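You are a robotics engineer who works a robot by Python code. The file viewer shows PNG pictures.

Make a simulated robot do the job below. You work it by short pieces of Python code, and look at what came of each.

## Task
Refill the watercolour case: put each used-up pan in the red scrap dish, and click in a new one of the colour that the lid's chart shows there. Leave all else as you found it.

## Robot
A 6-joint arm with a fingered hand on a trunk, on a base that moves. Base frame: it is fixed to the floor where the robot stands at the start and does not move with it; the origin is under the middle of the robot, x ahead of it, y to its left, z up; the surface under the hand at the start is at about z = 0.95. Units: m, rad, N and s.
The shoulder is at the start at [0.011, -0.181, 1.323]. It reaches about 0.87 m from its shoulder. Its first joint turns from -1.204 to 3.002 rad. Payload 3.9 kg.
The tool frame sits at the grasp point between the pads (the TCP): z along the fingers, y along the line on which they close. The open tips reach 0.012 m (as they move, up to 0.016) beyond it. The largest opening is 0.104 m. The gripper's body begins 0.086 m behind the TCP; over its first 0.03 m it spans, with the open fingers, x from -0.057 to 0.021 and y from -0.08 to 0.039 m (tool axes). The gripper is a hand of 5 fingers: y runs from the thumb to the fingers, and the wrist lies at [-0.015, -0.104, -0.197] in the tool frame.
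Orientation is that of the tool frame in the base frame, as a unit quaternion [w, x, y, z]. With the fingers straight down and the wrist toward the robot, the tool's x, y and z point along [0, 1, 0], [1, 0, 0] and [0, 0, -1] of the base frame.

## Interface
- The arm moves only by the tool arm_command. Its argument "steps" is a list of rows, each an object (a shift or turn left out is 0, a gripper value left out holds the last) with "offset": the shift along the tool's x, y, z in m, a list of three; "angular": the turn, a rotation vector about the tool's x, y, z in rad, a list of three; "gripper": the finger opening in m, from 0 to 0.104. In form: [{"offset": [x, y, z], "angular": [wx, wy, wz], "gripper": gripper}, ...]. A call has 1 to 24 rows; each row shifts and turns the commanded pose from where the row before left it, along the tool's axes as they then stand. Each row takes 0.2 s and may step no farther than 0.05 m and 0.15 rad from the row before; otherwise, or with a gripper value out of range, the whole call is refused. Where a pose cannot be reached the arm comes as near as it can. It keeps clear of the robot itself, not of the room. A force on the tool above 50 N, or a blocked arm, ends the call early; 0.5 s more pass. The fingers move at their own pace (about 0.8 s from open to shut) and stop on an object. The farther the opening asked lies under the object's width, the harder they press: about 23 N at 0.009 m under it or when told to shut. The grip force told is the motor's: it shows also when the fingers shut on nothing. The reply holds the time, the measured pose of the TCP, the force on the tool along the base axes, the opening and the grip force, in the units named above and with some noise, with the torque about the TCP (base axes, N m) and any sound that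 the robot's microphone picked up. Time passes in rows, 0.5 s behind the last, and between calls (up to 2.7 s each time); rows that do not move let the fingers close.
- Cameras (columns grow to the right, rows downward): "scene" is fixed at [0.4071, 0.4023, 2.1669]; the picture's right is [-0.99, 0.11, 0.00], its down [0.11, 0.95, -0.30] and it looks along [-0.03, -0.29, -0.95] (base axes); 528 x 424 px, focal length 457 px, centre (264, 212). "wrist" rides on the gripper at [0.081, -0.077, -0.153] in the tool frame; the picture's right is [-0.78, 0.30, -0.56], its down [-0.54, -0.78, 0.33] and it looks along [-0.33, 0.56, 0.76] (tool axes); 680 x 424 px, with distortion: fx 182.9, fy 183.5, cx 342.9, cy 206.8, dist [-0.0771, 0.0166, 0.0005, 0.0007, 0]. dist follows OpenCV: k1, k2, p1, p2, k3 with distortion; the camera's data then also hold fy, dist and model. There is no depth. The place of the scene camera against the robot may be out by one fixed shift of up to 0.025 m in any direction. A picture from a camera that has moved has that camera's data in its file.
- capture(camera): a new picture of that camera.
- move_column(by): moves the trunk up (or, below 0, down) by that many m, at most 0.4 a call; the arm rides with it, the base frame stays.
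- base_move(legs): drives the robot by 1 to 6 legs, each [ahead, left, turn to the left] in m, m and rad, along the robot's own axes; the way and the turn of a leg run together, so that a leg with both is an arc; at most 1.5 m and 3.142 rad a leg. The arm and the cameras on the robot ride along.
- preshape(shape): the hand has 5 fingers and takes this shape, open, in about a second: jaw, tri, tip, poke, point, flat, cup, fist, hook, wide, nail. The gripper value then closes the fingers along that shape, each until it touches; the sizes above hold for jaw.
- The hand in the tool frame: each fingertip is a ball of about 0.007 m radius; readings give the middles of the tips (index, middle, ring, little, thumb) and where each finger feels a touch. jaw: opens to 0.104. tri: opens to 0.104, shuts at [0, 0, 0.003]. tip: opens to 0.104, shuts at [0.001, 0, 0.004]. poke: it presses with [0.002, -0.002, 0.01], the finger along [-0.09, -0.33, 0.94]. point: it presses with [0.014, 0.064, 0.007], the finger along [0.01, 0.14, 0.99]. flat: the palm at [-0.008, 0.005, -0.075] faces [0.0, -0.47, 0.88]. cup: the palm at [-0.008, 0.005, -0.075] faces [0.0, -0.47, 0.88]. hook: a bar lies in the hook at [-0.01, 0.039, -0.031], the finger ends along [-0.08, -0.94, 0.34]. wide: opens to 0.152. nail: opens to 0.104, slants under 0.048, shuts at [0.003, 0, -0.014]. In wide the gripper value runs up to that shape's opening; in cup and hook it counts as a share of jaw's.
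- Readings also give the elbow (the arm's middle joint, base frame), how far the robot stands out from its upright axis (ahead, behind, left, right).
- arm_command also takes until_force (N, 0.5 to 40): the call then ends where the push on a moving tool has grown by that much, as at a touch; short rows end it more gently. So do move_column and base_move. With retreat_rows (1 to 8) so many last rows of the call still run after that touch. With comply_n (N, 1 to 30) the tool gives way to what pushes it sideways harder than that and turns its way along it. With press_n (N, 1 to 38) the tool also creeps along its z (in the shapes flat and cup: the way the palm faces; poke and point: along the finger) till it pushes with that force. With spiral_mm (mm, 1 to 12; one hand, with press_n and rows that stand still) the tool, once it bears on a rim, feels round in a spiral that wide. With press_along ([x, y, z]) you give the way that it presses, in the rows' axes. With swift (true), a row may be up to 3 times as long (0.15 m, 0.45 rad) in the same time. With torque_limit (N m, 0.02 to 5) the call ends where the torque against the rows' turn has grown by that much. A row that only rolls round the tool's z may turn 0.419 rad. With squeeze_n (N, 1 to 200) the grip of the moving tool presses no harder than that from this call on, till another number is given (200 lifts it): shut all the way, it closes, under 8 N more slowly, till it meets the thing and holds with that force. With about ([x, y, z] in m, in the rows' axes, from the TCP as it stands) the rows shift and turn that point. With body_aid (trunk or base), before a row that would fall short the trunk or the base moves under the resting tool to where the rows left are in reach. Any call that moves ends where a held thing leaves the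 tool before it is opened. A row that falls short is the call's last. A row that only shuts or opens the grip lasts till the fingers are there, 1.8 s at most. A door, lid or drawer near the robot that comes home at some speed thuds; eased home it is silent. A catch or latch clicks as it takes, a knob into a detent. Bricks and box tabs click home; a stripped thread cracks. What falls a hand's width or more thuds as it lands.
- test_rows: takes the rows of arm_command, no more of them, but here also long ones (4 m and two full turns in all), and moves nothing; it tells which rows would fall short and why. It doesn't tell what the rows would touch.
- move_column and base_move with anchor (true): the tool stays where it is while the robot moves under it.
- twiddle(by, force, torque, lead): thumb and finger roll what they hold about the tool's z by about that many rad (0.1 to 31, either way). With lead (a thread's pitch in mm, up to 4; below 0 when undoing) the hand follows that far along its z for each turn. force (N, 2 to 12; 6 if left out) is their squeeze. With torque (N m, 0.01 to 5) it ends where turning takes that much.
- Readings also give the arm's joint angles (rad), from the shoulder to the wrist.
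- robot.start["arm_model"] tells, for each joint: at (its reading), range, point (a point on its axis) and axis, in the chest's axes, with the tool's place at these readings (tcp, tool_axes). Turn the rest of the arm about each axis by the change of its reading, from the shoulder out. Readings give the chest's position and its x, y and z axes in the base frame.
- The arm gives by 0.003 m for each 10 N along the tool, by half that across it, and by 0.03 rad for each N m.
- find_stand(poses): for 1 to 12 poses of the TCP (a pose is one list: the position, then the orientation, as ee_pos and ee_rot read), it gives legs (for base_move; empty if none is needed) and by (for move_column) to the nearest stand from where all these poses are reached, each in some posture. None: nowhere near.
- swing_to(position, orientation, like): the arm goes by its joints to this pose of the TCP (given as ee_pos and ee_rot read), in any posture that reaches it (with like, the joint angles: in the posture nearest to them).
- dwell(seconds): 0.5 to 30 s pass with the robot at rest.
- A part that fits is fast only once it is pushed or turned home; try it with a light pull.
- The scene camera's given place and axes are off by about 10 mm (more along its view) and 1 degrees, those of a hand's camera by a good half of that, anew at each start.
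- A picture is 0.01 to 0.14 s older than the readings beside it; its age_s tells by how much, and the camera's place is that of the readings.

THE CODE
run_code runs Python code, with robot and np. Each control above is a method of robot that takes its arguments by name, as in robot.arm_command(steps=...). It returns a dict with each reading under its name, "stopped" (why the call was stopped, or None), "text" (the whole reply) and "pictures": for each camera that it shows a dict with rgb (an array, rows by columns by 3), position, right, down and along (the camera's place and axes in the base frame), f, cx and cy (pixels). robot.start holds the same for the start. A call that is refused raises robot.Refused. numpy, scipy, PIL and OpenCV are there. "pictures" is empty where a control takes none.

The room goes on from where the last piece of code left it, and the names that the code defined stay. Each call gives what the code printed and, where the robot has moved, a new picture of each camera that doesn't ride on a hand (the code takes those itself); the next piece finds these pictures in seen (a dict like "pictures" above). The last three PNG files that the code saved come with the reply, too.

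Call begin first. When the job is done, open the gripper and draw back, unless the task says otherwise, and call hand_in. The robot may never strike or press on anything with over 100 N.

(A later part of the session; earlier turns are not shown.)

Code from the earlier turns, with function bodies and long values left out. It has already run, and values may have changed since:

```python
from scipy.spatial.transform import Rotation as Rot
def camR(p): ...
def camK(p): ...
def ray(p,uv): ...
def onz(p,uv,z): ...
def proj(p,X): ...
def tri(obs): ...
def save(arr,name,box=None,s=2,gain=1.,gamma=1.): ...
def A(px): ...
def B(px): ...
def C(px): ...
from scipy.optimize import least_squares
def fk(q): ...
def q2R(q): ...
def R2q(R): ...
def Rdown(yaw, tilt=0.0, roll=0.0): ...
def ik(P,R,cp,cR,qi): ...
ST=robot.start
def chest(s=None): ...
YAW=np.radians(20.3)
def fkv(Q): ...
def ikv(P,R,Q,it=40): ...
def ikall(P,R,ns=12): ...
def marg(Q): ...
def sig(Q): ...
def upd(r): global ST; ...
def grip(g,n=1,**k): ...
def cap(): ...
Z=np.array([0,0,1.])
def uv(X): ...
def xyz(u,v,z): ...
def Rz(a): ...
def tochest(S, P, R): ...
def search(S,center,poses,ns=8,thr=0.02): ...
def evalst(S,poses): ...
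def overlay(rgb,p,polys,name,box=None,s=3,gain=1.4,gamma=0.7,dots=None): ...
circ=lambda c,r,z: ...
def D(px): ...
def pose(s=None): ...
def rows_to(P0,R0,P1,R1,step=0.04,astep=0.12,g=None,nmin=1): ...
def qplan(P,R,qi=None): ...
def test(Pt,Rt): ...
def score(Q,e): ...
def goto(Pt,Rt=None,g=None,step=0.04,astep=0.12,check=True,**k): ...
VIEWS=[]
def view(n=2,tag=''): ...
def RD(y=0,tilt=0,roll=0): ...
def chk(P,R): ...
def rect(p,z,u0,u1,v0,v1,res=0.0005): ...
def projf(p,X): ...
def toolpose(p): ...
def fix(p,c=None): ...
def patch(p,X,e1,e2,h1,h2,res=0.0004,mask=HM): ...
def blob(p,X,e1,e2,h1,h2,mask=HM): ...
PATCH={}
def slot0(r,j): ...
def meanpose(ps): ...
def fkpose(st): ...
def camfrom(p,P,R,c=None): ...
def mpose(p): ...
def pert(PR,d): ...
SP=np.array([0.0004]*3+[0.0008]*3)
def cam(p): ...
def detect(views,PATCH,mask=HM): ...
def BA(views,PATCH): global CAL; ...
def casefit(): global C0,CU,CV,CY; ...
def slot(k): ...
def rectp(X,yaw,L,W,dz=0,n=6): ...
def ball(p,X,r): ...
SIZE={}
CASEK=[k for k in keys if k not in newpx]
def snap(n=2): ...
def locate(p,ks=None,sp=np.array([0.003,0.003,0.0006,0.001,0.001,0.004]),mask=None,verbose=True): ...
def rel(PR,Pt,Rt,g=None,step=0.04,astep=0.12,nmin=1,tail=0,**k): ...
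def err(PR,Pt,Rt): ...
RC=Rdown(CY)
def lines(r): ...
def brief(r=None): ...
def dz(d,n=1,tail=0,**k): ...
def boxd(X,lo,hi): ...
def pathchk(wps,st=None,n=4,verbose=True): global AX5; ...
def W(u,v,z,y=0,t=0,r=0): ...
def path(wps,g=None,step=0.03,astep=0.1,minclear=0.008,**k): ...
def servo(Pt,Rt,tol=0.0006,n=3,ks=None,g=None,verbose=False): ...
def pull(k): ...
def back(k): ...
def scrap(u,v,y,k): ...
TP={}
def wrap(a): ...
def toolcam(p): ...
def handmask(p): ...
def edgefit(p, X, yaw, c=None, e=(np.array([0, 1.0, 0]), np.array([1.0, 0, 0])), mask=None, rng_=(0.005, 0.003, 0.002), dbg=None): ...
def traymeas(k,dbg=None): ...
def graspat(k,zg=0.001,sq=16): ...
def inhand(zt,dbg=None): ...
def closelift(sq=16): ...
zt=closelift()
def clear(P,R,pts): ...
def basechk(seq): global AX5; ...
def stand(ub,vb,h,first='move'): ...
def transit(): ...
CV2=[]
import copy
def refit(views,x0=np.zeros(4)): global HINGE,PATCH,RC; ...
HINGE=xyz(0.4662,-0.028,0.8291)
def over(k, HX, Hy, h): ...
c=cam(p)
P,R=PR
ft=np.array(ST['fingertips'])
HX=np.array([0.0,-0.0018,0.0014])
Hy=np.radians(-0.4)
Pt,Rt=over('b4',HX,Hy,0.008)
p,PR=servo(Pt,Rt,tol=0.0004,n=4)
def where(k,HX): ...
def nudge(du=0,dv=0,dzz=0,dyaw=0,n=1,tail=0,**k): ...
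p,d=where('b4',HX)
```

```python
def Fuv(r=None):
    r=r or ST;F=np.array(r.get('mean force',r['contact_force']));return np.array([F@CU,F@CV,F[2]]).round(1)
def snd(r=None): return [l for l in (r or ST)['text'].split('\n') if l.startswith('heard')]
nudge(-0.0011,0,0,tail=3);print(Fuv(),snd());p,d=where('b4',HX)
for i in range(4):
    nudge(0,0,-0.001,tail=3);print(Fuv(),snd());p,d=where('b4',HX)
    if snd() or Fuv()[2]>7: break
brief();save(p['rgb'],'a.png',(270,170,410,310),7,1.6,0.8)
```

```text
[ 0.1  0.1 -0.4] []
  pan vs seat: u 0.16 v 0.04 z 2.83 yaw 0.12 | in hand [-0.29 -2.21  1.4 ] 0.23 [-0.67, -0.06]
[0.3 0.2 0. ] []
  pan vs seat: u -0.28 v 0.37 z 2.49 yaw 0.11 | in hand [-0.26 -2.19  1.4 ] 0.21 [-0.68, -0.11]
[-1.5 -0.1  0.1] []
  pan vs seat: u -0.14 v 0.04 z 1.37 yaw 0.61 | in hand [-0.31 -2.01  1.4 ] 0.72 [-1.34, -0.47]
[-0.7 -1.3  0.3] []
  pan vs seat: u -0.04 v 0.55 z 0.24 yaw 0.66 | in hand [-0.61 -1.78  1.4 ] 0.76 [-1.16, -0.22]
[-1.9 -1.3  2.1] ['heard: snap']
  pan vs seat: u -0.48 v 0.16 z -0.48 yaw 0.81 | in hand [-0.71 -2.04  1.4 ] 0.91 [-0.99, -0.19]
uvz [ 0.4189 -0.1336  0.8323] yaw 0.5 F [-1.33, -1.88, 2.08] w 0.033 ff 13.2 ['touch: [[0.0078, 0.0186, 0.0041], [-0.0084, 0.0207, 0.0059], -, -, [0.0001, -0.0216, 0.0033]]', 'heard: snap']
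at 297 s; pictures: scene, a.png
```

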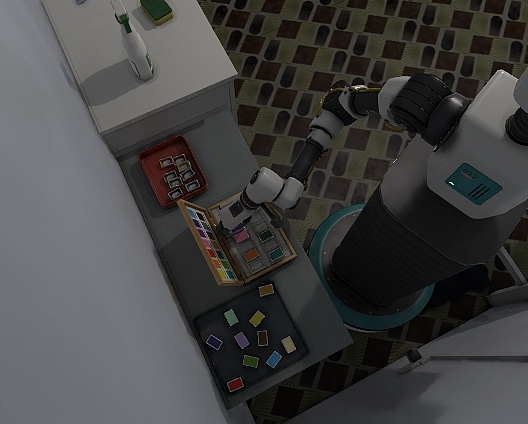

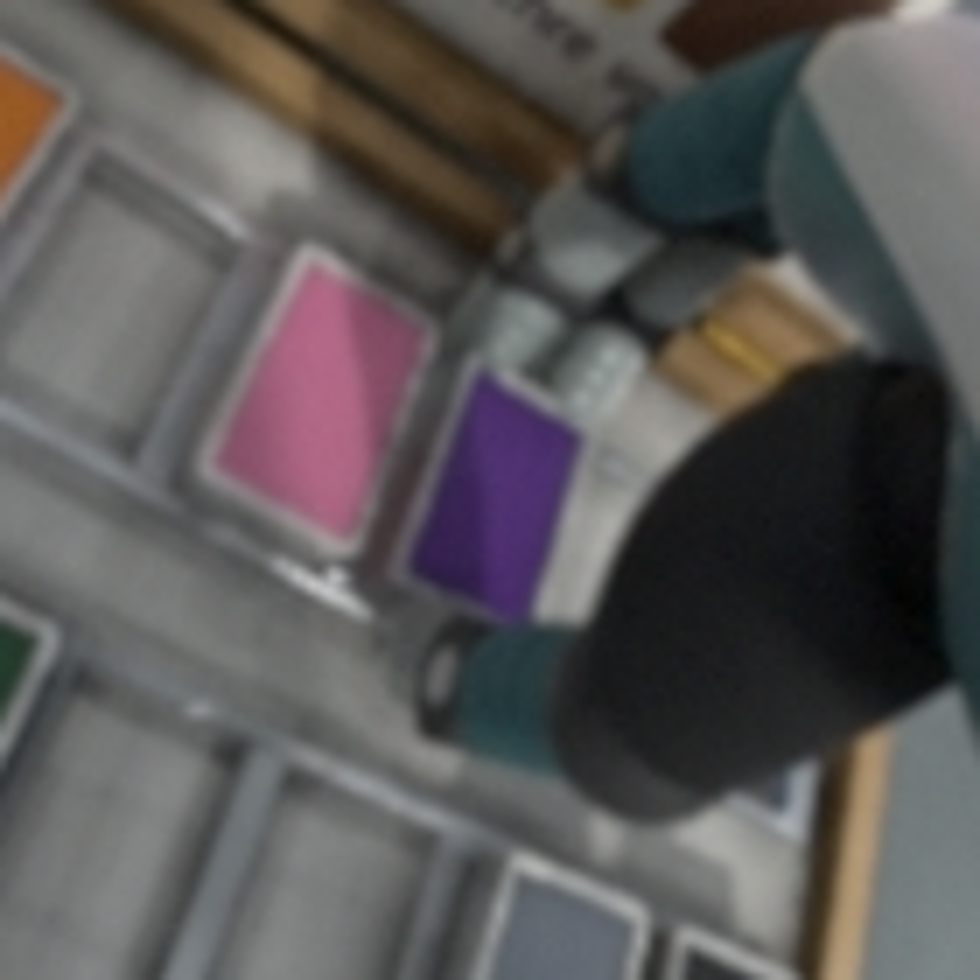

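```python
nudge(-0.0004,-0.0003,0.001,tail=3);print(Fuv(),snd())
nudge(0,0,0.001,tail=3);print(Fuv(),snd())
nudge(0,0,0.0007,tail=3);print(Fuv(),snd())
nudge(0,0,-0.0012,tail=2);print(Fuv(),snd())
grip(0.043,1);brief()
nudge(0,0,0.016,n=2);nudge(-0.008,0,0.012);brief()
def seated(k,dbg=None):
    p=snap();locate(p,verbose=False);X,y,info=edgefit(p,slot(k),0,c=cam(p),e=(CU,CV),dbg=dbg);d=X-slot(k)
    print('  seat',k,'u %.2f v %.2f yaw %.2f'%(d@CU*1000,d@CV*1000,np.degrees(y)),info);return p
p=seated('b4','a.png');CV2.append(p);seated('b3');seated('f2');
```

```text
[-1.9  0.1 -0.9] []
[-0.1 -0.1 -3.7] []
[-0.   0.1 -1.5] ['heard: pop']
[-0.1  0.3 -0.5] []
uvz [ 0.4192 -0.1348  0.8327] yaw 0.3 F [0.25, -0.04, 0.02] w 0.0434 ff 0.0 []
uvz [ 0.4113 -0.1347  0.8592] yaw 0.3 F [-0.3, 0.0, -1.0] w 0.0434 ff 0.0 []
  seat b4 u -0.64 v 0.30 yaw -0.01 {'n': [12, 12, 24, 24], 'dLW': [-1.08, -0.36], 'rms': 0.1}
  seat b3 u -0.14 v 0.22 yaw 0.13 {'n': [12, 12, 24, 24], 'dLW': [1.11, 0.97], 'rms': 0.07}
  seat f2 u -0.04 v 0.10 yaw 0.06 {'n': [12, 12, 24, 24], 'dLW': [-0.06, -0.37], 'rms': 0.08}
at 303 s; pictures: scene, a.png
```

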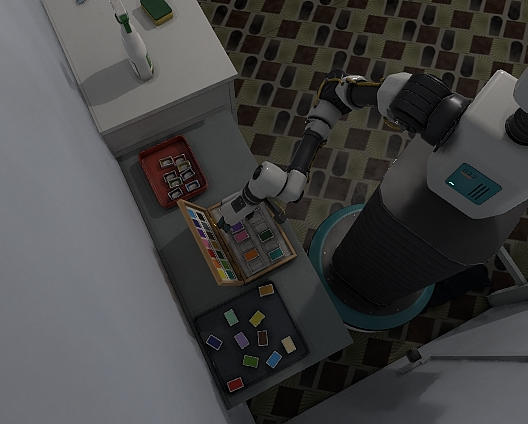

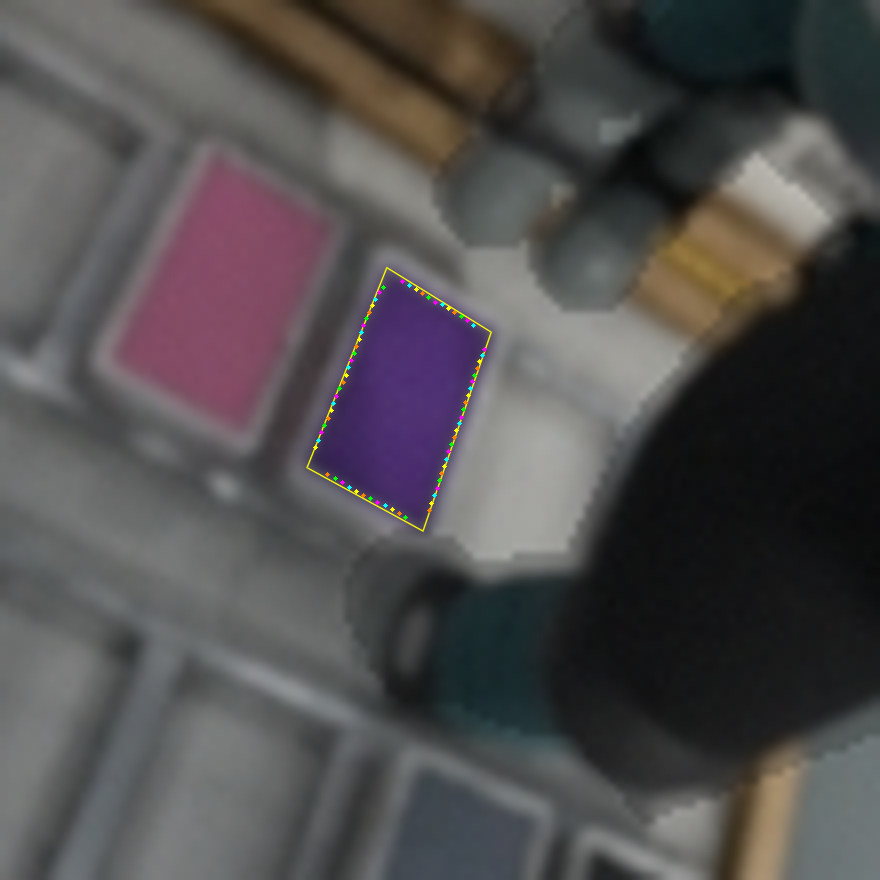

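```python
Pt=slot('b4')+0.0003*CU
path([(Pt+0.014*Z,RC)]);p,PR=servo(Pt+0.014*Z,RC)
rel(PR,Pt+0.0022*Z,RC,step=0.002,until_force=2.5);brief()
p=snap();PR=locate(p);print(err(PR,Pt,RC))
grip(0.028,3,squeeze_n=16);brief()
for i in range(5):
    nudge(0,0,-0.0008,tail=3);print(Fuv(),snd())
    if snd() or Fuv()[2]>7: break
brief()
```

```text
servo 1 [ 0.12  0.25 -0.03] [ 0.05  0.27 -0.11] d [-0.8 -0.7 -0.5 -0.3  0.9  0.7]
uvz [ 0.4177 -0.1359  0.8331] yaw 0.9 F [-0.7, 0.7, -0.1] w 0.0434 ff 0.0 []
 loc 13 rms 0.15 d [ 0.5  0.1 -1.1 -0.3  1.4  0.7] sd [0.09 0.05 0.1 ]
(array([0.15, 0.03, 2.32]), array([-0.15, -0.54,  0.42]))
uvz [ 0.418  -0.1359  0.8333] yaw 0.7 F [0.49, 0.04, 0.11] w 0.0334 ff 13.8 ['touch: [[0.0092, 0.02, 0.0041], [-0.009, 0.0199, 0.0039], -, -, [-0.0002, -0.0202, 0.0027]]']
[ 1.4 -1.5  2.6] ['heard: snap']
uvz [ 0.4181 -0.1355  0.8331] yaw 0.9 F [1.79, -0.91, 2.61] w 0.0338 ff 13.5 ['touch: [[0.0089, 0.0202, 0.0042], [-0.0087, 0.0201, 0.0038], -, -, [0.0004, -0.0196, 0.0031]]', 'heard: snap']
at 308 s; pictures: scene
```

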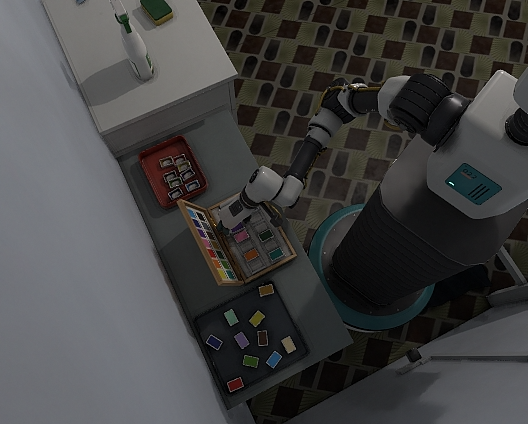

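```python
def upd(r):
    global ST
    if 'ee_pos' in r:
        ST=r
        for l in r['text'].split('\n'):
            if l.startswith('heard'): print('   >>',l,'t',r['t'])
    return r
def release():
    grip(0.043,1);nudge(0,0,0.016,n=2);nudge(-0.008,0,0.012);brief()
release();p=seated('b4');CV2.append(p)
for w_ in [W(.385,-.19,.862,-25),W(.385,-.14,.865,10),W(.385,-.08,.865,-10)]:
    path([w_]);CV2.append(snap())
refit(CV2)
for p in CV2:
    locate(p);c=cam(p)
p=CV2[4];c=cam(p)
for k in CASEK:
    b=blob(c,*PATCH[k])
    if b: print(k,(uv(b[0]-PATCH[k][0])*1000).round(2))
```

```text
uvz [ 0.4101 -0.1365  0.8601] yaw 0.7 F [0.0, 0.2, -0.1] w 0.0425 ff 0.0 []
  seat b4 u -0.65 v 0.38 yaw -0.11 {'n': [12, 12, 24, 24], 'dLW': [-1.08, -0.46], 'rms': 0.1}
refit 95 shift mm [-0.19  0.05] yaw,lid deg [-0.04  0.08] rms 0.10306596769656554 dz [-1.38 -0.04 -0.04  0.59 -0.54 -0.17  0.11  0.28]
case yaw 0.43320613381839757 [ 0.351  -0.0077  0.8301]
 loc 8 rms 0.03 d [ 0.5 -0.5 -1.5 -0.1  0.4  0.6] sd [0.19 0.14 0.18]
 loc 13 rms 0.07 d [-0.1  0.  -0.   0.2  0.4  0.4] sd [0.11 0.07 0.14]
 loc 12 rms 0.12 d [-0.8  0.3  0.  -0.   1.1 -2. ] sd [0.12 0.06 0.13]
 loc 13 rms 0.11 d [ 0.2 -0.3  0.6 -0.3  0.5  0.3] sd [0.1  0.05 0.11]
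 loc 13 rms 0.10 d [ 0.2 -0.2 -0.6 -0.6  0.9  0.7] sd [0.11 0.05 0.12]
 loc 11 rms 0.13 d [-0.3 -0.1 -0.2  0.4  0.9  0.3] sd [0.11 0.05 0.12]
 loc 13 rms 0.09 d [ 0.8  0.2  0.1 -0.3  0.5 -1.3] sd [0.12 0.08 0.14]
 loc 12 rms 0.06 d [-0.3  0.7  0.3 -0.5 -0.3  1.4] sd [0.12 0.08 0.13]
b1 [-0.16 -0.11  0.  ]
b3 [-0.34  0.15  0.  ]
cb0 [ 0.01 -0.01  0.04]
cb1 [ 0.02 -0.01  0.07]
cb2 [0.01 0.03 0.04]
ct0 [0.01 0.01 0.04]
ct1 [0.01 0.02 0.05]
ct2 [-0.02  0.01 -0.06]
ct3 [0.01 0.01 0.02]
ct4 [0.   0.   0.01]
ct5 [-0.   -0.05 -0.01]
f0 [ 0.13 -0.17  0.  ]
f2 [0.03 0.12 0.  ]
at 315 s; pictures: scene
```

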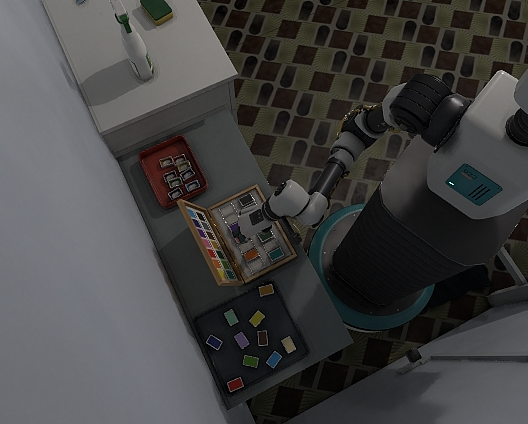

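```python
def toTray(ub=-0.035,vb=0.10,h=56):
    path([transit()]);stand(ub,vb,h,first='turn')
def toCase():
    path([transit()]);stand(-0.08,0.10,23,first='move')
def pick(k,fwd=0.0,g=0.045,via=(),zg=0.0012):
    X,y=TP[k];Rg=Rdown(YAW+y)
    path(list(via)+[(X+0.04*Z,Rg),(X+0.016*Z,Rg)],g=0.049);p=traymeas(k)
    X,y=TP[k];Rg=Rdown(YAW+y)
    rel(p['PR'],X+0.012*Z+(0.0006+fwd)*Rg[:,1],Rg,g=g,tail=1);p=traymeas(k)
    X,y=TP[k];Rg=Rdown(YAW+y)
    r=rel(p['PR'],X+zg*Z+(0.0006+fwd)*Rg[:,1],Rg,step=0.002,until_force=2.0);brief()
    for i in range(3):
        p=traymeas(k);P,R=p['PR'];d=R.T@(TP[k][0]-P);dy=wrap(YAW+TP[k][1]-np.arctan2(R[1,1],R[0,1]))
        if d[2]>0.003: raise Exception('too high')
        if abs(d[0])<0.0007 and abs(dy)<0.025 or i==2: break
        upd(robot.arm_command(steps=[dict(offset=[float(d[0]),0,0],angular=[0,0,float(-dy)])]))
    return closelift()
def handpose(zt,dbg=None):
    X,y=inhand(zt,dbg);ft=np.array(ST['fingertips']);fc=(ft[0,1]+ft[1,1])/4+ft[4,1]/2
    print('  fingertip centre %.2f'%(fc*1000));return X,y,fc
def insert(k,zt):
    X,y,fc=handpose(zt)
    Pt,Rt=over(k,np.array([X[0],fc,zt]),y,0.012)
    pre=[W(.385,-.14,.862,-8)] if int(k[1])>=5 else []
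    path(pre+[(Pt+0.014*Z-0.008*CU,Rt),(Pt,Rt)])
    X,y,fc=handpose(zt);by=0.5*(fc-X[1])+0.00025;HX=X+[0,by,0]
    def state():
        p=snap();P,R=locate(p,verbose=False);X2,y2,info=edgefit(p,X,0);d=P+R@(X2+[0,by,0])-slot(k)
        s=np.array([d@CU,d@CV,d[2],np.arctan2(R[1,1],R[0,1])+y2-CY]);F=Fuv()
        print('   pan',(s[:3]*1000).round(2),'yaw %.2f'%np.degrees(s[3]),'F',F,'hand',(X2[:2]*1000).round(2));return s,F
    Pt,Rt=over(k,HX,y,0.0075);p=snap();PR=locate(p);rel(PR,Pt,Rt,tail=2)
    s,F=state()
    for it in range(22):
        lat=np.hypot(s[0],s[1])
        if s[2]>0.0026:
            if F[2]>1.5 and np.hypot(F[0],F[1])<1.2: nudge(0,0,0.0012);nudge(-s[0],-s[1],0,-s[3],tail=3)
            elif np.hypot(F[0],F[1])>=1.2: nudge(F[0]*0.00035,F[1]*0.00035,-0.0004,tail=3)
            elif lat>0.0006 or abs(s[3])>0.015: nudge(-s[0],-s[1],-max(0,s[2]-0.0052),-s[3]*0.8,tail=3)
            else: nudge(-s[0]*.6,-s[1]*.6,-max(0.0012,s[2]-0.0045),tail=3)
        else:
            f=F[:2]*(np.abs(F[:2])>0.8)
            nudge(f[0]*0.00025,f[1]*0.00025,-0.0009,tail=3)
        sn=snd();s,F=state()
        if any('snap' in x for x in sn): break
        if F[2]>7: raise Exception('no snap at 7 N')
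    else: raise Exception('not in')
    if F[2]<0.5: nudge(0,0,-0.0006,tail=3);print('   F',Fuv())
    release();return seated(k,'a.png')
toTray();zt=pick('yellow');handpose(zt,'a.png')
```

```text
base [-0.0272  0.1018] 56.0 None {'lid': 0.051, 'counter': 0.421, 'wall': 0.18} []
  yellow in tool [-1.28 -1.25 16.07] dyaw 0.13 {'n': [12, 7, 24, 24], 'dLW': [0.74, 0.5], 'rms': 0.16}
  yellow in tool [ 0.69 -0.51 12.02] dyaw 0.81 {'n': [12, 8, 24, 24], 'dLW': [1.19, 0.46], 'rms': 0.14}
uvz [0.486  0.1301 0.8187] yaw 22.1 F [0.0, -0.2, 0.2] w 0.0449 ff 0.1 []
  yellow in tool [0.67 0.13 0.39] dyaw 0.49 {'n': [6, 12, 24, 24], 'dLW': [0.94, 0.5], 'rms': 0.1}
uvz [0.4862 0.1304 0.8186] yaw 22.1 F [-0.22, 0.2, 0.03] w 0.0354 ff 16.1 ['touch: [[0.0086, 0.0192, 0.0043], [-0.0089, 0.019, 0.0031], -, -, [0.0003, -0.0213, 0.0029]]']
  closed [ 0.04 -2.07  0.25] 0.25 {'n': [12, 1, 24, 22], 'dLW': [1.38, 0.69], 'rms': 0.15}
uvz [0.484  0.1289 0.8577] yaw 22.5 F [0.2, 0.4, 0.0] w 0.0345 ff 15.7 ['touch: [[0.0087, 0.0185, 0.0036], [-0.0088, 0.0187, 0.0041], -, -, [0.0002, -0.0211, 0.0029]]']
  in hand [-0.08 -1.93  0.25] yaw 0.28 {'n': [12, 1, 24, 22], 'dLW': [0.96, 0.38], 'rms': 0.09}
  fingertip centre -1.15
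at 327 s; pictures: scene, a.png
```

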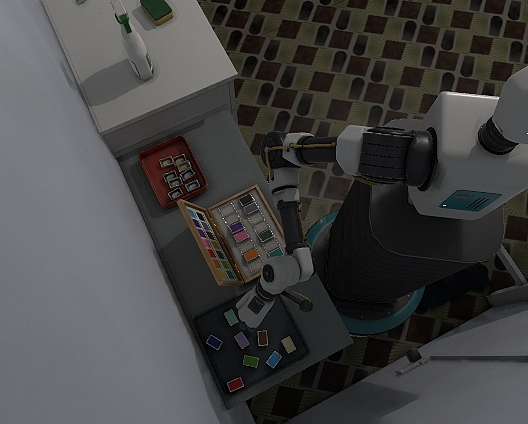

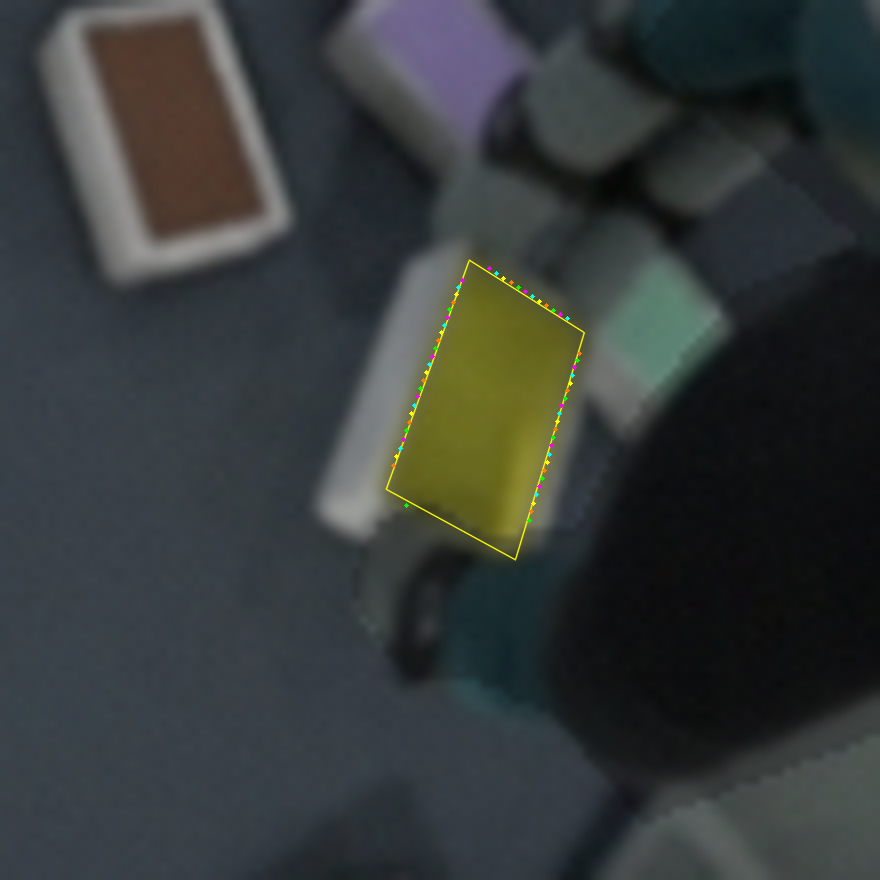

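```python
toCase();p=insert('b0',zt)
```

```text
base [-0.0858  0.0967] 22.0 None {'lid': 0.047, 'counter': 0.415, 'wall': 0.171} []
  in hand [ 0.11 -2.19  0.25] yaw 0.23 {'n': [12, 1, 24, 22], 'dLW': [0.28, 0.88], 'rms': 0.11}
  fingertip centre -0.95
  in hand [-0.59 -2.03  0.25] yaw 0.73 {'n': [12, 0, 24, 22], 'dLW': [0.0, 1.57], 'rms': 0.31}
  fingertip centre -0.85
 loc 6 rms 0.04 d [ 0.8 -1.  -0.3 -0.4  0.3  2.2] sd [0.12 0.1  0.11]
   pan [-0.4   1.77  6.65] yaw 0.20 F [ 0.2  0.2 -0.2] hand [-0.33 -2.28]
   pan [-0.49 -0.25  5.39] yaw -0.22 F [ 0.1  0.  -0.1] hand [-0.39 -2.27]
   pan [-0.03 -0.77  4.07] yaw 1.08 F [ 0.4  0.2 -0.2] hand [-0.66 -2.  ]
   pan [-0.54  0.56  3.69] yaw 0.36 F [-0.3  0.1 -0.2] hand [-0.47 -1.9 ]
   pan [0.22 0.74 3.42] yaw -0.95 F [-0.1 -0.1  0.2] hand [-0.21 -1.92]
   pan [ 0.21 -0.17  3.84] yaw -0.25 F [-0.   0.6  0. ] hand [-0.09 -1.95]
   pan [-0.07  0.35  2.44] yaw -0.33 F [ 0.  -0.2 -0.2] hand [-0.08 -2.16]
   pan [ 0.38 -0.07  1.19] yaw -0.27 F [-0.1  0.4 -0.3] hand [ 0.02 -2.16]
   pan [0.72 0.24 1.15] yaw -0.36 F [ 0.1 -0.2  0.5] hand [-0.13 -1.86]
   pan [0.62 0.11 0.89] yaw -0.09 F [0.6 0.6 2.3] hand [-0.17 -1.73]
   pan [ 0.85 -0.16  0.57] yaw -0.25 F [-0.4  1.9  4.5] hand [-0.16 -1.81]
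   pan [ 0.93 -0.13  0.28] yaw -0.50 F [-0.2  0.6  5.9] hand [-0.3  -1.89]
   pan [ 0.94 -0.17  0.31] yaw -0.58 F [0.1 0.9 6.3] hand [-0.3  -1.81]
   pan [ 0.76 -0.14 -0.05] yaw 0.02 F [-0.2  0.4  7.7] hand [-0.37 -1.99]
Traceback (most recent call last):
  File "code61", line 2, in <module>
    toCase();p=insert('b0',zt)
               ~~~~~~^^^^^^^^^
  File "code60", line 46, in insert
    if F[2]>7: raise Exception('no snap at 7 N')
               ^^^^^^^^^^^^^^^^^^^^^^^^^^^^^^^^^
Exception: no snap at 7 N
at 346 s; pictures: scene
```

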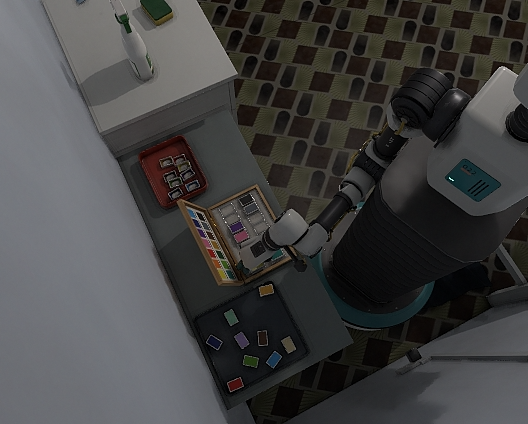

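```python
brief();print(ST['fingertips'])
nudge(0,0,0.0025,tail=3);print(Fuv());brief()
def repress(k,h=0.0025):
    grip(0.042,1);Pt=slot(k)+0.0005*CU
    p=snap();PR=locate(p);rel(PR,Pt+h*Z,RC,tail=1);p,PR=servo(Pt+h*Z,RC,n=2)
    seated(k,'a.png')
    grip(0.028,3,squeeze_n=16);brief()
    for i in range(6):
        f=Fuv()[:2];f=f*(np.abs(f)>0.8)
        nudge(f[0]*0.00025,f[1]*0.00025,-0.0008,tail=3);print(Fuv())
        if snd() or Fuv()[2]>7: break
    brief();return snd()
repress('b0')
```

```text
uvz [ 0.4194 -0.0068  0.8303] yaw -0.8 F [-0.35, 0.29, 7.74] w 0.0351 ff 15.6 ['touch: [[0.0075, 0.0189, 0.0035], [-0.0099, 0.0195, 0.0066], -, -, [0.0, -0.0203, 0.003]]']
[[0.008, 0.0234, 0.0037], [-0.0086, 0.0242, 0.0029], [-0.0248, -0.0039, -0.0656], [-0.0369, -0.0054, -0.0705], [0.0, -0.0259, 0.0034]]
[-0.3  0.3  3.9]
uvz [ 0.4191 -0.0068  0.8307] yaw -0.9 F [-0.35, 0.18, 3.89] w 0.0339 ff 15.4 ['touch: [[0.0088, 0.0196, 0.0041], [-0.0101, 0.0199, 0.0063], -, -, [0.0001, -0.0217, 0.003]]']
 loc 7 rms 0.07 d [ 0.1 -0.9 -1.  -1.   0.6  3.1] sd [0.13 0.1  0.12]
 servo 1 [ 0.18  0.57 -1.09] [-0.05  0.3   0.09] d [ 0.3  0.3 -0.7 -0.1  0.3  2.2]
  seat b0 u -0.97 v -0.07 yaw 0.00 {'n': [8, 12, 24, 24], 'dLW': [0.41, 1.05], 'rms': 0.08}
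uvz [ 0.4175 -0.0059  0.8317] yaw 0.3 F [1.64, 0.44, 0.03] w 0.0337 ff 14.3 ['touch: [[0.0095, 0.0199, 0.004], [-0.0095, 0.0195, 0.0035], -, -, [-0.0005, -0.0195, 0.0043]]']
[1.9 0.3 0.9]
   >> heard: snap t 353.5
[0.5 2.1 2.7]
uvz [ 0.4188 -0.0066  0.832 ] yaw 0.4 F [-0.27, 2.19, 2.74] w 0.0336 ff 14.1 ['touch: [[0.0083, 0.0184, 0.0035], [-0.0084, 0.0199, 0.0055], -, -, [-0.0005, -0.021, 0.0028]]', 'heard: snap']
at 354 s; pictures: scene, a.png
```

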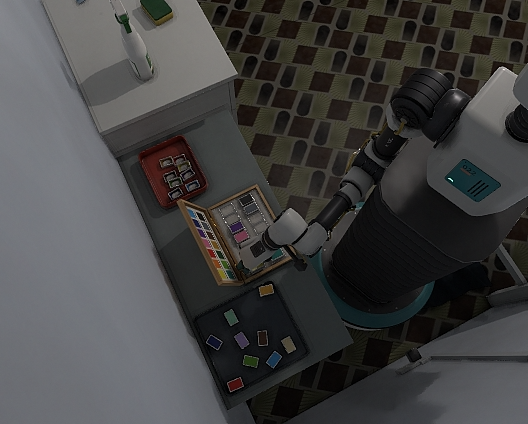

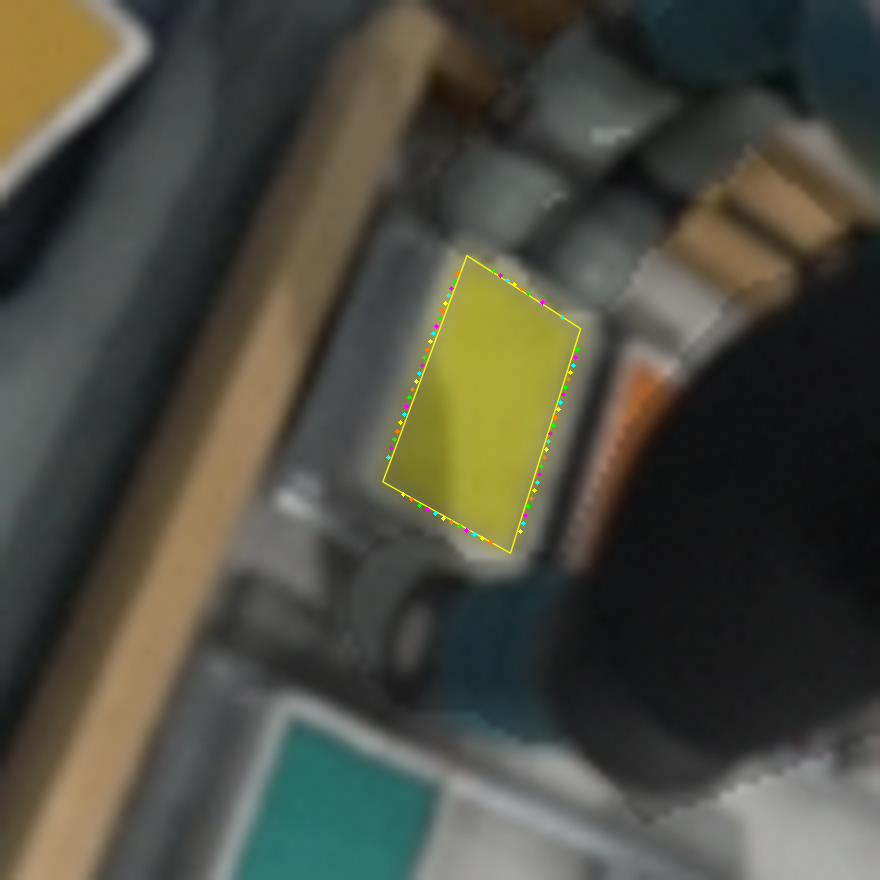

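```python
release();seated('b0')
def insert(k,zt):
    X,y,fc=handpose(zt)
    Pt,Rt=over(k,np.array([X[0],fc,zt]),y,0.012)
    pre=[W(.385,-.14,.862,-8)] if int(k[1])>=5 else []
    path(pre+[(Pt+0.014*Z-0.008*CU,Rt),(Pt,Rt)])
    X,y,fc=handpose(zt);by=0.5*(fc-X[1])+0.00025;HX=X+[0,by,0]
    def state():
        p=snap();P,R=locate(p,verbose=False);X2,y2,info=edgefit(p,X,0);d=P+R@(X2+[0,by,0])-slot(k)
        s=np.array([d@CU,d@CV,d[2],np.arctan2(R[1,1],R[0,1])+y2-CY]);F=Fuv()
        print('   pan',(s[:3]*1000).round(2),'yaw %.2f'%np.degrees(s[3]),'F',F,'hand',(X2[:2]*1000).round(2));return s,F
    Pt,Rt=over(k,HX,y,0.0075);p=snap();PR=locate(p);rel(PR,Pt,Rt,tail=2)
    s,F=state();ok=False
    for it in range(22):
        lat=np.hypot(s[0],s[1])
        if s[2]>0.0026:
            if F[2]>1.5 and np.hypot(F[0],F[1])<1.2: nudge(0,0,0.0012);nudge(-s[0],-s[1],0,-s[3],tail=3)
            elif np.hypot(F[0],F[1])>=1.2: nudge(F[0]*0.00035,F[1]*0.00035,-0.0004,tail=3)
            elif lat>0.0007 or abs(s[3])>0.02: nudge(-s[0]*.8,-s[1]*.8,-max(0,s[2]-0.0052),-s[3]*0.6,tail=3)
            else: nudge(-s[0]*.5,-s[1]*.5,-max(0.0012,s[2]-0.0045),tail=3)
        else:
            f=F[:2]*(np.abs(F[:2])>0.8)
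            nudge(f[0]*0.00025,f[1]*0.00025,-0.0009,tail=3)
        sn=snd();s,F=state()
        if any('snap' in x for x in sn): ok=True;break
        if F[2]>5:
            if s[2]>0.0018: raise Exception('stuck high')
            nudge(0,0,0.0025);ok=any('snap' in x for x in repress(k));break
    if not ok: raise Exception('no snap')
    if Fuv()[2]<0.5: nudge(0,0,-0.0006,tail=3);print('   F',Fuv())
    release();return seated(k,'a.png')
toTray();zt=pick('lblue',zg=0.002);toCase();p=insert('b6',zt)
```

```text
uvz [ 0.4087 -0.007   0.8581] yaw 0.5 F [-0.4, 0.7, 0.6] w 0.042 ff 0.1 []
  seat b0 u -0.38 v 0.25 yaw 0.23 {'n': [12, 12, 24, 24], 'dLW': [0.28, 0.87], 'rms': 0.1}
base [-0.0326  0.1028] 56.0 None {'lid': 0.053, 'counter': 0.415, 'wall': 0.18} []
  lblue in tool [-2.84  1.74 17.65] dyaw -0.2 {'n': [12, 12, 24, 24], 'dLW': [1.2, 1.07], 'rms': 0.16}
  lblue in tool [ 0.42 -0.58 12.15] dyaw 0.93 {'n': [12, 8, 24, 24], 'dLW': [1.64, 1.16], 'rms': 0.17}
uvz [0.4953 0.2521 0.8188] yaw 25.0 F [0.0, 0.1, 0.5] w 0.0446 ff 0.0 []
  lblue in tool [ 0.19 -1.37  0.7 ] dyaw -0.23 {'n': [12, 12, 24, 24], 'dLW': [1.15, 1.19], 'rms': 0.17}
uvz [0.4952 0.2521 0.8188] yaw 25.0 F [-0.09, 0.02, -0.09] w 0.0349 ff 15.9 ['touch: [[0.0089, 0.0185, 0.003], [-0.0086, 0.0191, 0.0047], -, -, [0.0005, -0.0206, 0.0029]]']
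  closed [-0.09 -0.94  0.74] -0.1 {'n': [12, 0, 24, 22], 'dLW': [0.0, 1.07], 'rms': 0.12}
uvz [0.495  0.2501 0.8579] yaw 24.9 F [0.1, 0.1, -0.6] w 0.0345 ff 16.2 ['touch: [[0.009, 0.0189, 0.004], [-0.0086, 0.0187, 0.0039], -, -, [0.0, -0.0208, 0.0029]]']
base [-0.079   0.1029] 22.8 None {'lid': 0.048, 'counter': 0.413, 'wall': 0.178} []
  in hand [ 0.51 -1.9   0.74] yaw -0.53 {'n': [12, 0, 24, 21], 'dLW': [-0.0, 0.79], 'rms': 0.1}
  fingertip centre -1.42
  in hand [ 0.6  -1.8   0.74] yaw -0.62 {'n': [12, 0, 24, 21], 'dLW': [-0.0, 0.36], 'rms': 0.1}
  fingertip centre -1.42
 loc 10 rms 0.15 d [-0.1  0.3 -0.  -0.7  0.7  0. ] sd [0.12 0.07 0.12]
   pan [-0.94  0.32  7.42] yaw -0.26 F [-0.   0.3  0.2] hand [ 0.57 -2.01]
   pan [-0.32 -0.1   5.32] yaw 0.13 F [0.2 0.1 0.4] hand [ 0.59 -1.98]
   pan [-0.14 -0.79  4.93] yaw 0.42 F [ 0.3 -0.2 -0.5] hand [ 0.08 -2.25]
   pan [0.13 0.15 4.49] yaw 1.00 F [ 0.1 -0.3  0.1] hand [-0.28 -1.96]
   pan [ 0.25 -1.04  3.45] yaw 1.09 F [-0.1 -0.2  0.8] hand [-0.31 -1.84]
   pan [ 0.1  -0.04  3.22] yaw 0.20 F [ 0.5 -0.3 -0.4] hand [-0.44 -2.09]
   pan [-0.35  0.26  1.82] yaw 0.40 F [ 0.1  0.2 -0.2] hand [-0.42 -2.1 ]
   pan [-0.58  0.57  1.43] yaw 0.14 F [ 0.5  0.  -0.4] hand [-0.42 -2.15]
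   pan [-0.35  0.74  0.93] yaw -0.24 F [0.  0.3 1.5] hand [-0.04 -2.19]
   pan [-0.66  0.83  0.88] yaw -0.56 F [ 0.8 -0.8  3.3] hand [ 0.11 -2.44]
   pan [-0.53  0.75  0.66] yaw -0.49 F [-0.7 -0.8  4.7] hand [ 0.06 -2.69]
   pan [-0.09  0.72  0.29] yaw -0.73 F [-0.9 -0.6  7. ] hand [-0.04 -2.67]
 loc 9 rms 0.15 d [-0.3 -0.3 -0.8 -1.1  1.1 -2. ] sd [0.12 0.07 0.12]
 servo 0 [-0.27 -0.22 -0.06] [ 0.35  0.09 -0.07] d [-1.4 -0.6 -0.5 -0.4  1.3 -0.1]
  seat b6 u -1.32 v 0.16 yaw -0.04 {'n': [12, 11, 24, 24], 'dLW': [0.47, 0.88], 'rms': 0.1}
uvz [ 0.4214 -0.198   0.8324] yaw 0.3 F [0.58, -0.01, -0.12] w 0.033 ff 13.4 ['touch: [[0.0087, 0.0193, 0.0042], [-0.0086, 0.0186, 0.0043], -, -, [-0.0004, -0.0216, 0.0033]]']
[1.8 0.6 0.5]
   >> heard: snap t 389.8
[0.9 1.  2.4]
uvz [ 0.4202 -0.1991  0.8317] yaw 0.3 F [0.5, 1.28, 2.37] w 0.0338 ff 15.0 ['touch: [[0.0091, 0.0183, 0.0041], [-0.0076, 0.0192, 0.0043], -, -, [0.0007, -0.0209, 0.0025]]', 'heard: snap']
uvz [ 0.4103 -0.197   0.8577] yaw 0.3 F [1.3, -0.4, 0.3] w 0.042 ff 0.0 []
  seat b6 u -0.16 v 0.37 yaw 0.23 {'n': [12, 11, 24, 24], 'dLW': [1.14, 0.75], 'rms': 0.1}
at 393 s; pictures: scene, a.png
```

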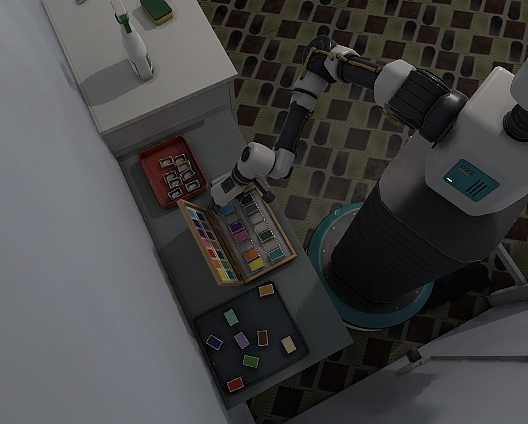

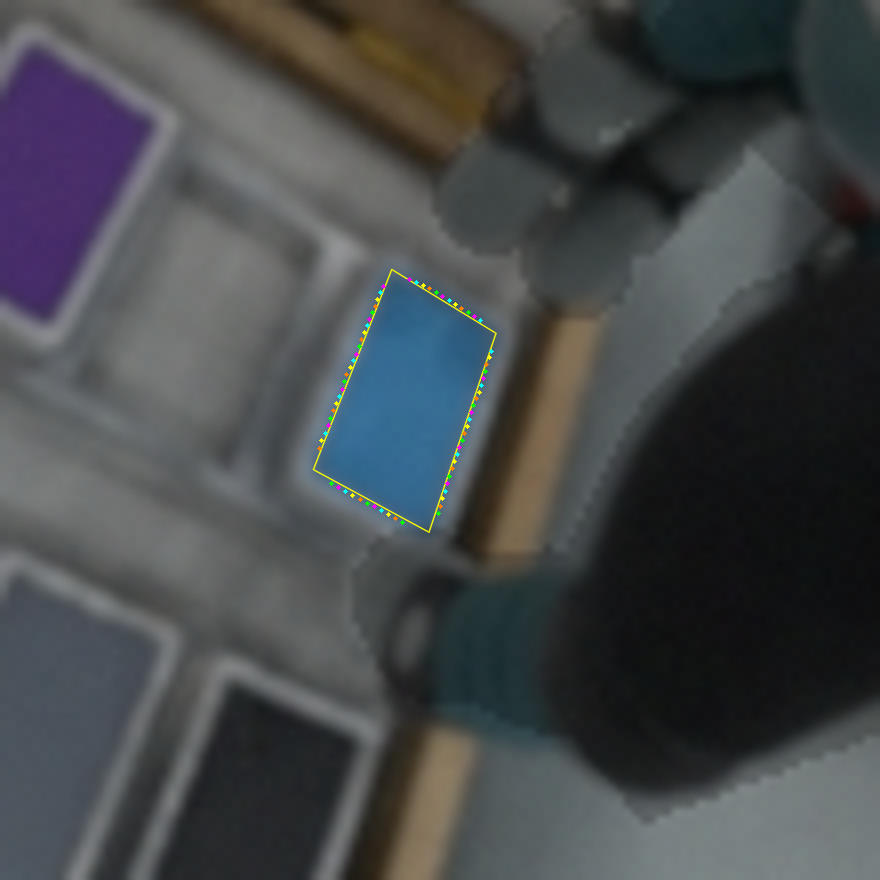

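```python
def pick(k,fwd=0.0,g=0.045,via=(),zg=0.002):
    X,y=TP[k];Rg=Rdown(YAW+y)
    path(list(via)+[(X+0.04*Z,Rg),(X+0.016*Z,Rg)],g=0.049);p=traymeas(k)
    X,y=TP[k];Rg=Rdown(YAW+y)
    rel(p['PR'],X+0.012*Z+(0.0006+fwd)*Rg[:,1],Rg,g=g,tail=1);p=traymeas(k)
    X,y=TP[k];Rg=Rdown(YAW+y)
    r=rel(p['PR'],X+(zg+0.0004)*Z+(0.0006+fwd)*Rg[:,1],Rg,step=0.002,until_force=2.0);brief()
    for i in range(4):
        p=traymeas(k);P,R=p['PR'];d=R.T@(TP[k][0]-P);dy=wrap(YAW+TP[k][1]-np.arctan2(R[1,1],R[0,1]))
        if d[2]>0.0036: raise Exception('too high')
        if abs(d[0])<0.0008 and abs(dy)<0.025 and abs(d[2]-zg)<0.0007 or i==3: break
        upd(robot.arm_command(steps=[dict(offset=[float(d[0])*.8,0,float(d[2]-zg)*.8],angular=[0,0,float(-dy)*.8])]))
    return closelift()
toTray();zt=pick('green');toCase();p=insert('f1',zt)
```

```text
base [-0.0394  0.0954] 56.3 None {'lid': 0.046, 'counter': 0.415, 'wall': 0.177} []
  green in tool [-0.39  1.49 19.77] dyaw 0.29 {'n': [12, 10, 24, 24], 'dLW': [-0.07, -0.4], 'rms': 0.09}
  green in tool [-0.31 -0.97 11.69] dyaw 0.06 {'n': [12, 8, 24, 24], 'dLW': [0.03, -0.23], 'rms': 0.09}
uvz [0.5532 0.2229 0.8184] yaw -38.9 F [0.1, 0.2, 0.2] w 0.0452 ff 0.1 []
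  green in tool [ 2.03 -1.03  0.87] dyaw -0.23 {'n': [12, 12, 24, 24], 'dLW': [0.12, -0.46], 'rms': 0.13}
  green in tool [-0.8  -0.    1.96] dyaw -0.05 {'n': [10, 12, 24, 24], 'dLW': [0.29, -0.26], 'rms': 0.15}
  green in tool [1.23 0.35 1.54] dyaw -0.19 {'n': [9, 12, 24, 24], 'dLW': [0.01, -0.23], 'rms': 0.14}
  green in tool [-0.56 -0.25  2.25] dyaw 0.57 {'n': [12, 12, 24, 24], 'dLW': [0.22, -0.35], 'rms': 0.12}
uvz [0.5548 0.2268 0.8199] yaw -38.9 F [-0.02, -0.13, -0.1] w 0.0341 ff 16.0 ['touch: [[0.0091, 0.0188, 0.0037], [-0.0076, 0.0188, 0.0034], -, -, [0.0, -0.0208, 0.0028]]']
  closed [-0.7  -1.47  2.29] 1.6 {'n': [12, 1, 24, 23], 'dLW': [0.21, -0.13], 'rms': 0.15}
uvz [0.5534 0.2269 0.8576] yaw -38.9 F [-0.5, 0.5, 0.2] w 0.0339 ff 15.7 ['touch: [[0.0071, 0.0189, 0.0042], [-0.0091, 0.0193, 0.0037], -, -, [-0.0001, -0.0214, 0.0033]]']
base [-0.0777  0.0995] 22.4 None {'lid': 0.049, 'counter': 0.415, 'wall': 0.185} []
  in hand [-0.48 -1.85  2.29] yaw -1.02 {'n': [12, 0, 24, 20], 'dLW': [-0.0, -0.18], 'rms': 0.1}
  fingertip centre -0.72
  in hand [-0.58 -1.9   2.29] yaw -0.27 {'n': [12, 0, 24, 20], 'dLW': [0.0, -0.15], 'rms': 0.1}
  fingertip centre -0.72
 loc 10 rms 0.04 d [ 1.  -0.5 -0.6  0.6  0.5  0.6] sd [0.19 0.13 0.19]
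   pan [-0.15  0.52  8.48] yaw 0.29 F [-0.1 -0.  -0.7] hand [-0.72 -1.86]
   pan [-0.39 -1.11  4.01] yaw 1.59 F [ 0.3 -0.3 -0.3] hand [-1.07 -1.94]
   pan [0.08 0.34 3.69] yaw 0.50 F [-0.3 -0.1 -0.5] hand [-0.81 -1.83]
   pan [0.58 0.18 2.54] yaw 0.52 F [-0.   0.1 -0.4] hand [-0.79 -1.82]
   pan [0.53 0.17 2.48] yaw 0.36 F [-0.3 -0.2 -0.6] hand [-0.79 -1.84]
   pan [0.23 0.35 1.43] yaw 0.52 F [ 0.6 -0.4  0.3] hand [-0.85 -1.92]
   pan [0.2  0.45 0.6 ] yaw 0.36 F [ 1.4 -0.8  0.6] hand [-0.98 -1.82]
   >> heard: snap t 422.5
   pan [ 0.81 -0.16 -0.37] yaw -0.10 F [ 0.7 -1.6  0.6] hand [-1.04 -1.73]
uvz [ 0.3447 -0.0385  0.8593] yaw -0.0 F [0.4, 0.6, -0.1] w 0.0422 ff 0.2 []
  seat f1 u -0.14 v 0.06 yaw -0.37 {'n': [12, 12, 24, 24], 'dLW': [-0.83, -0.27], 'rms': 0.1}
at 425 s; pictures: scene, a.png
```

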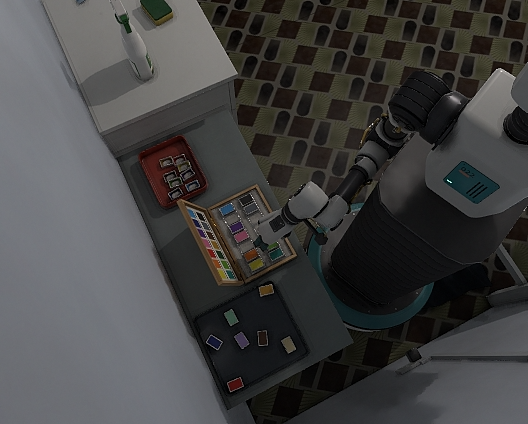

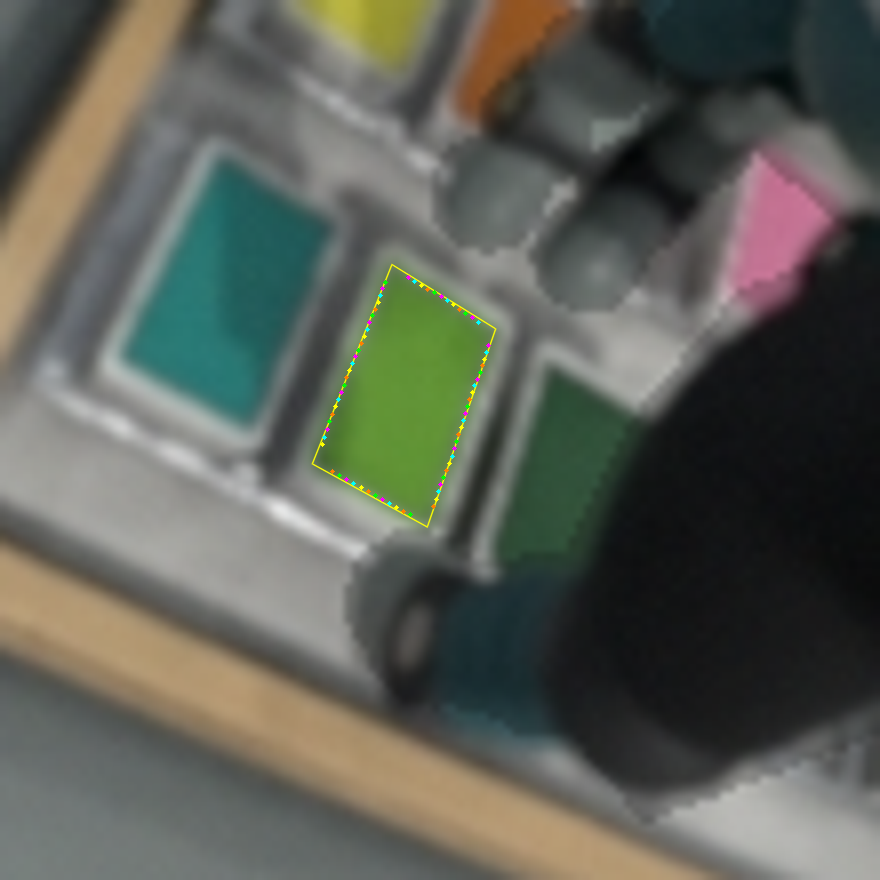

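```python
toTray()
for k in ('brown','ochre'):
    X,y=TP[k];Rg=Rdown(YAW+y);print(k);pathchk([pose(),(X+0.04*Z,Rg),(X,Rg)])
```

```text
base [-0.0338  0.0963] 56.5 None {'lid': 0.045, 'counter': 0.41, 'wall': 0.179} []
brown
[0.496 0.187 0.858] {'lid': 0.05, 'counter': 0.335, 'wall': 0.097, 'score': 0.078} [-0.38  0.86  0.    1.95  0.71 -0.8   0.13]
[0.496 0.187 0.818] {'lid': 0.031, 'counter': 0.336, 'wall': 0.097, 'score': 0.078} [-0.32  0.72  0.    1.83  0.7  -0.8  -0.02]
ochre
[0.424 0.072 0.858] {'lid': 0.029, 'counter': 0.313, 'wall': 0.177, 'score': 0.077} [-0.57  0.42  0.    2.17 -0.29 -1.48  1.48]
[0.424 0.072 0.818] {'lid': 0.022, 'counter': 0.313, 'wall': 0.177, 'score': 0.077} [-0.55  0.35  0.    2.03 -0.35 -1.36  1.47]
at 429 s; pictures: scene
```

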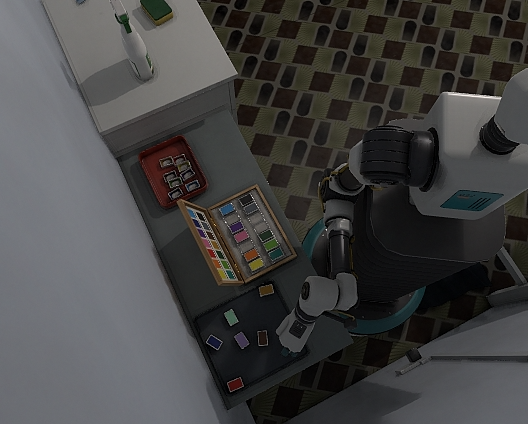

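```python
X,y=TP['brown'];Rg=Rdown(YAW+y);path([(X+0.04*Z,Rg)]);brief()
s3=robot.capture(camera='scene')['pictures']['scene'];save(s3['rgb'],'a.png',(170,170,370,390),5,1.5,0.8)
```

```text
uvz [0.4959 0.1868 0.8582] yaw 67.0 F [0.3, 1.1, 1.7] w 0.0422 ff 0.1 []
at 431 s; pictures: scene, a.png
```

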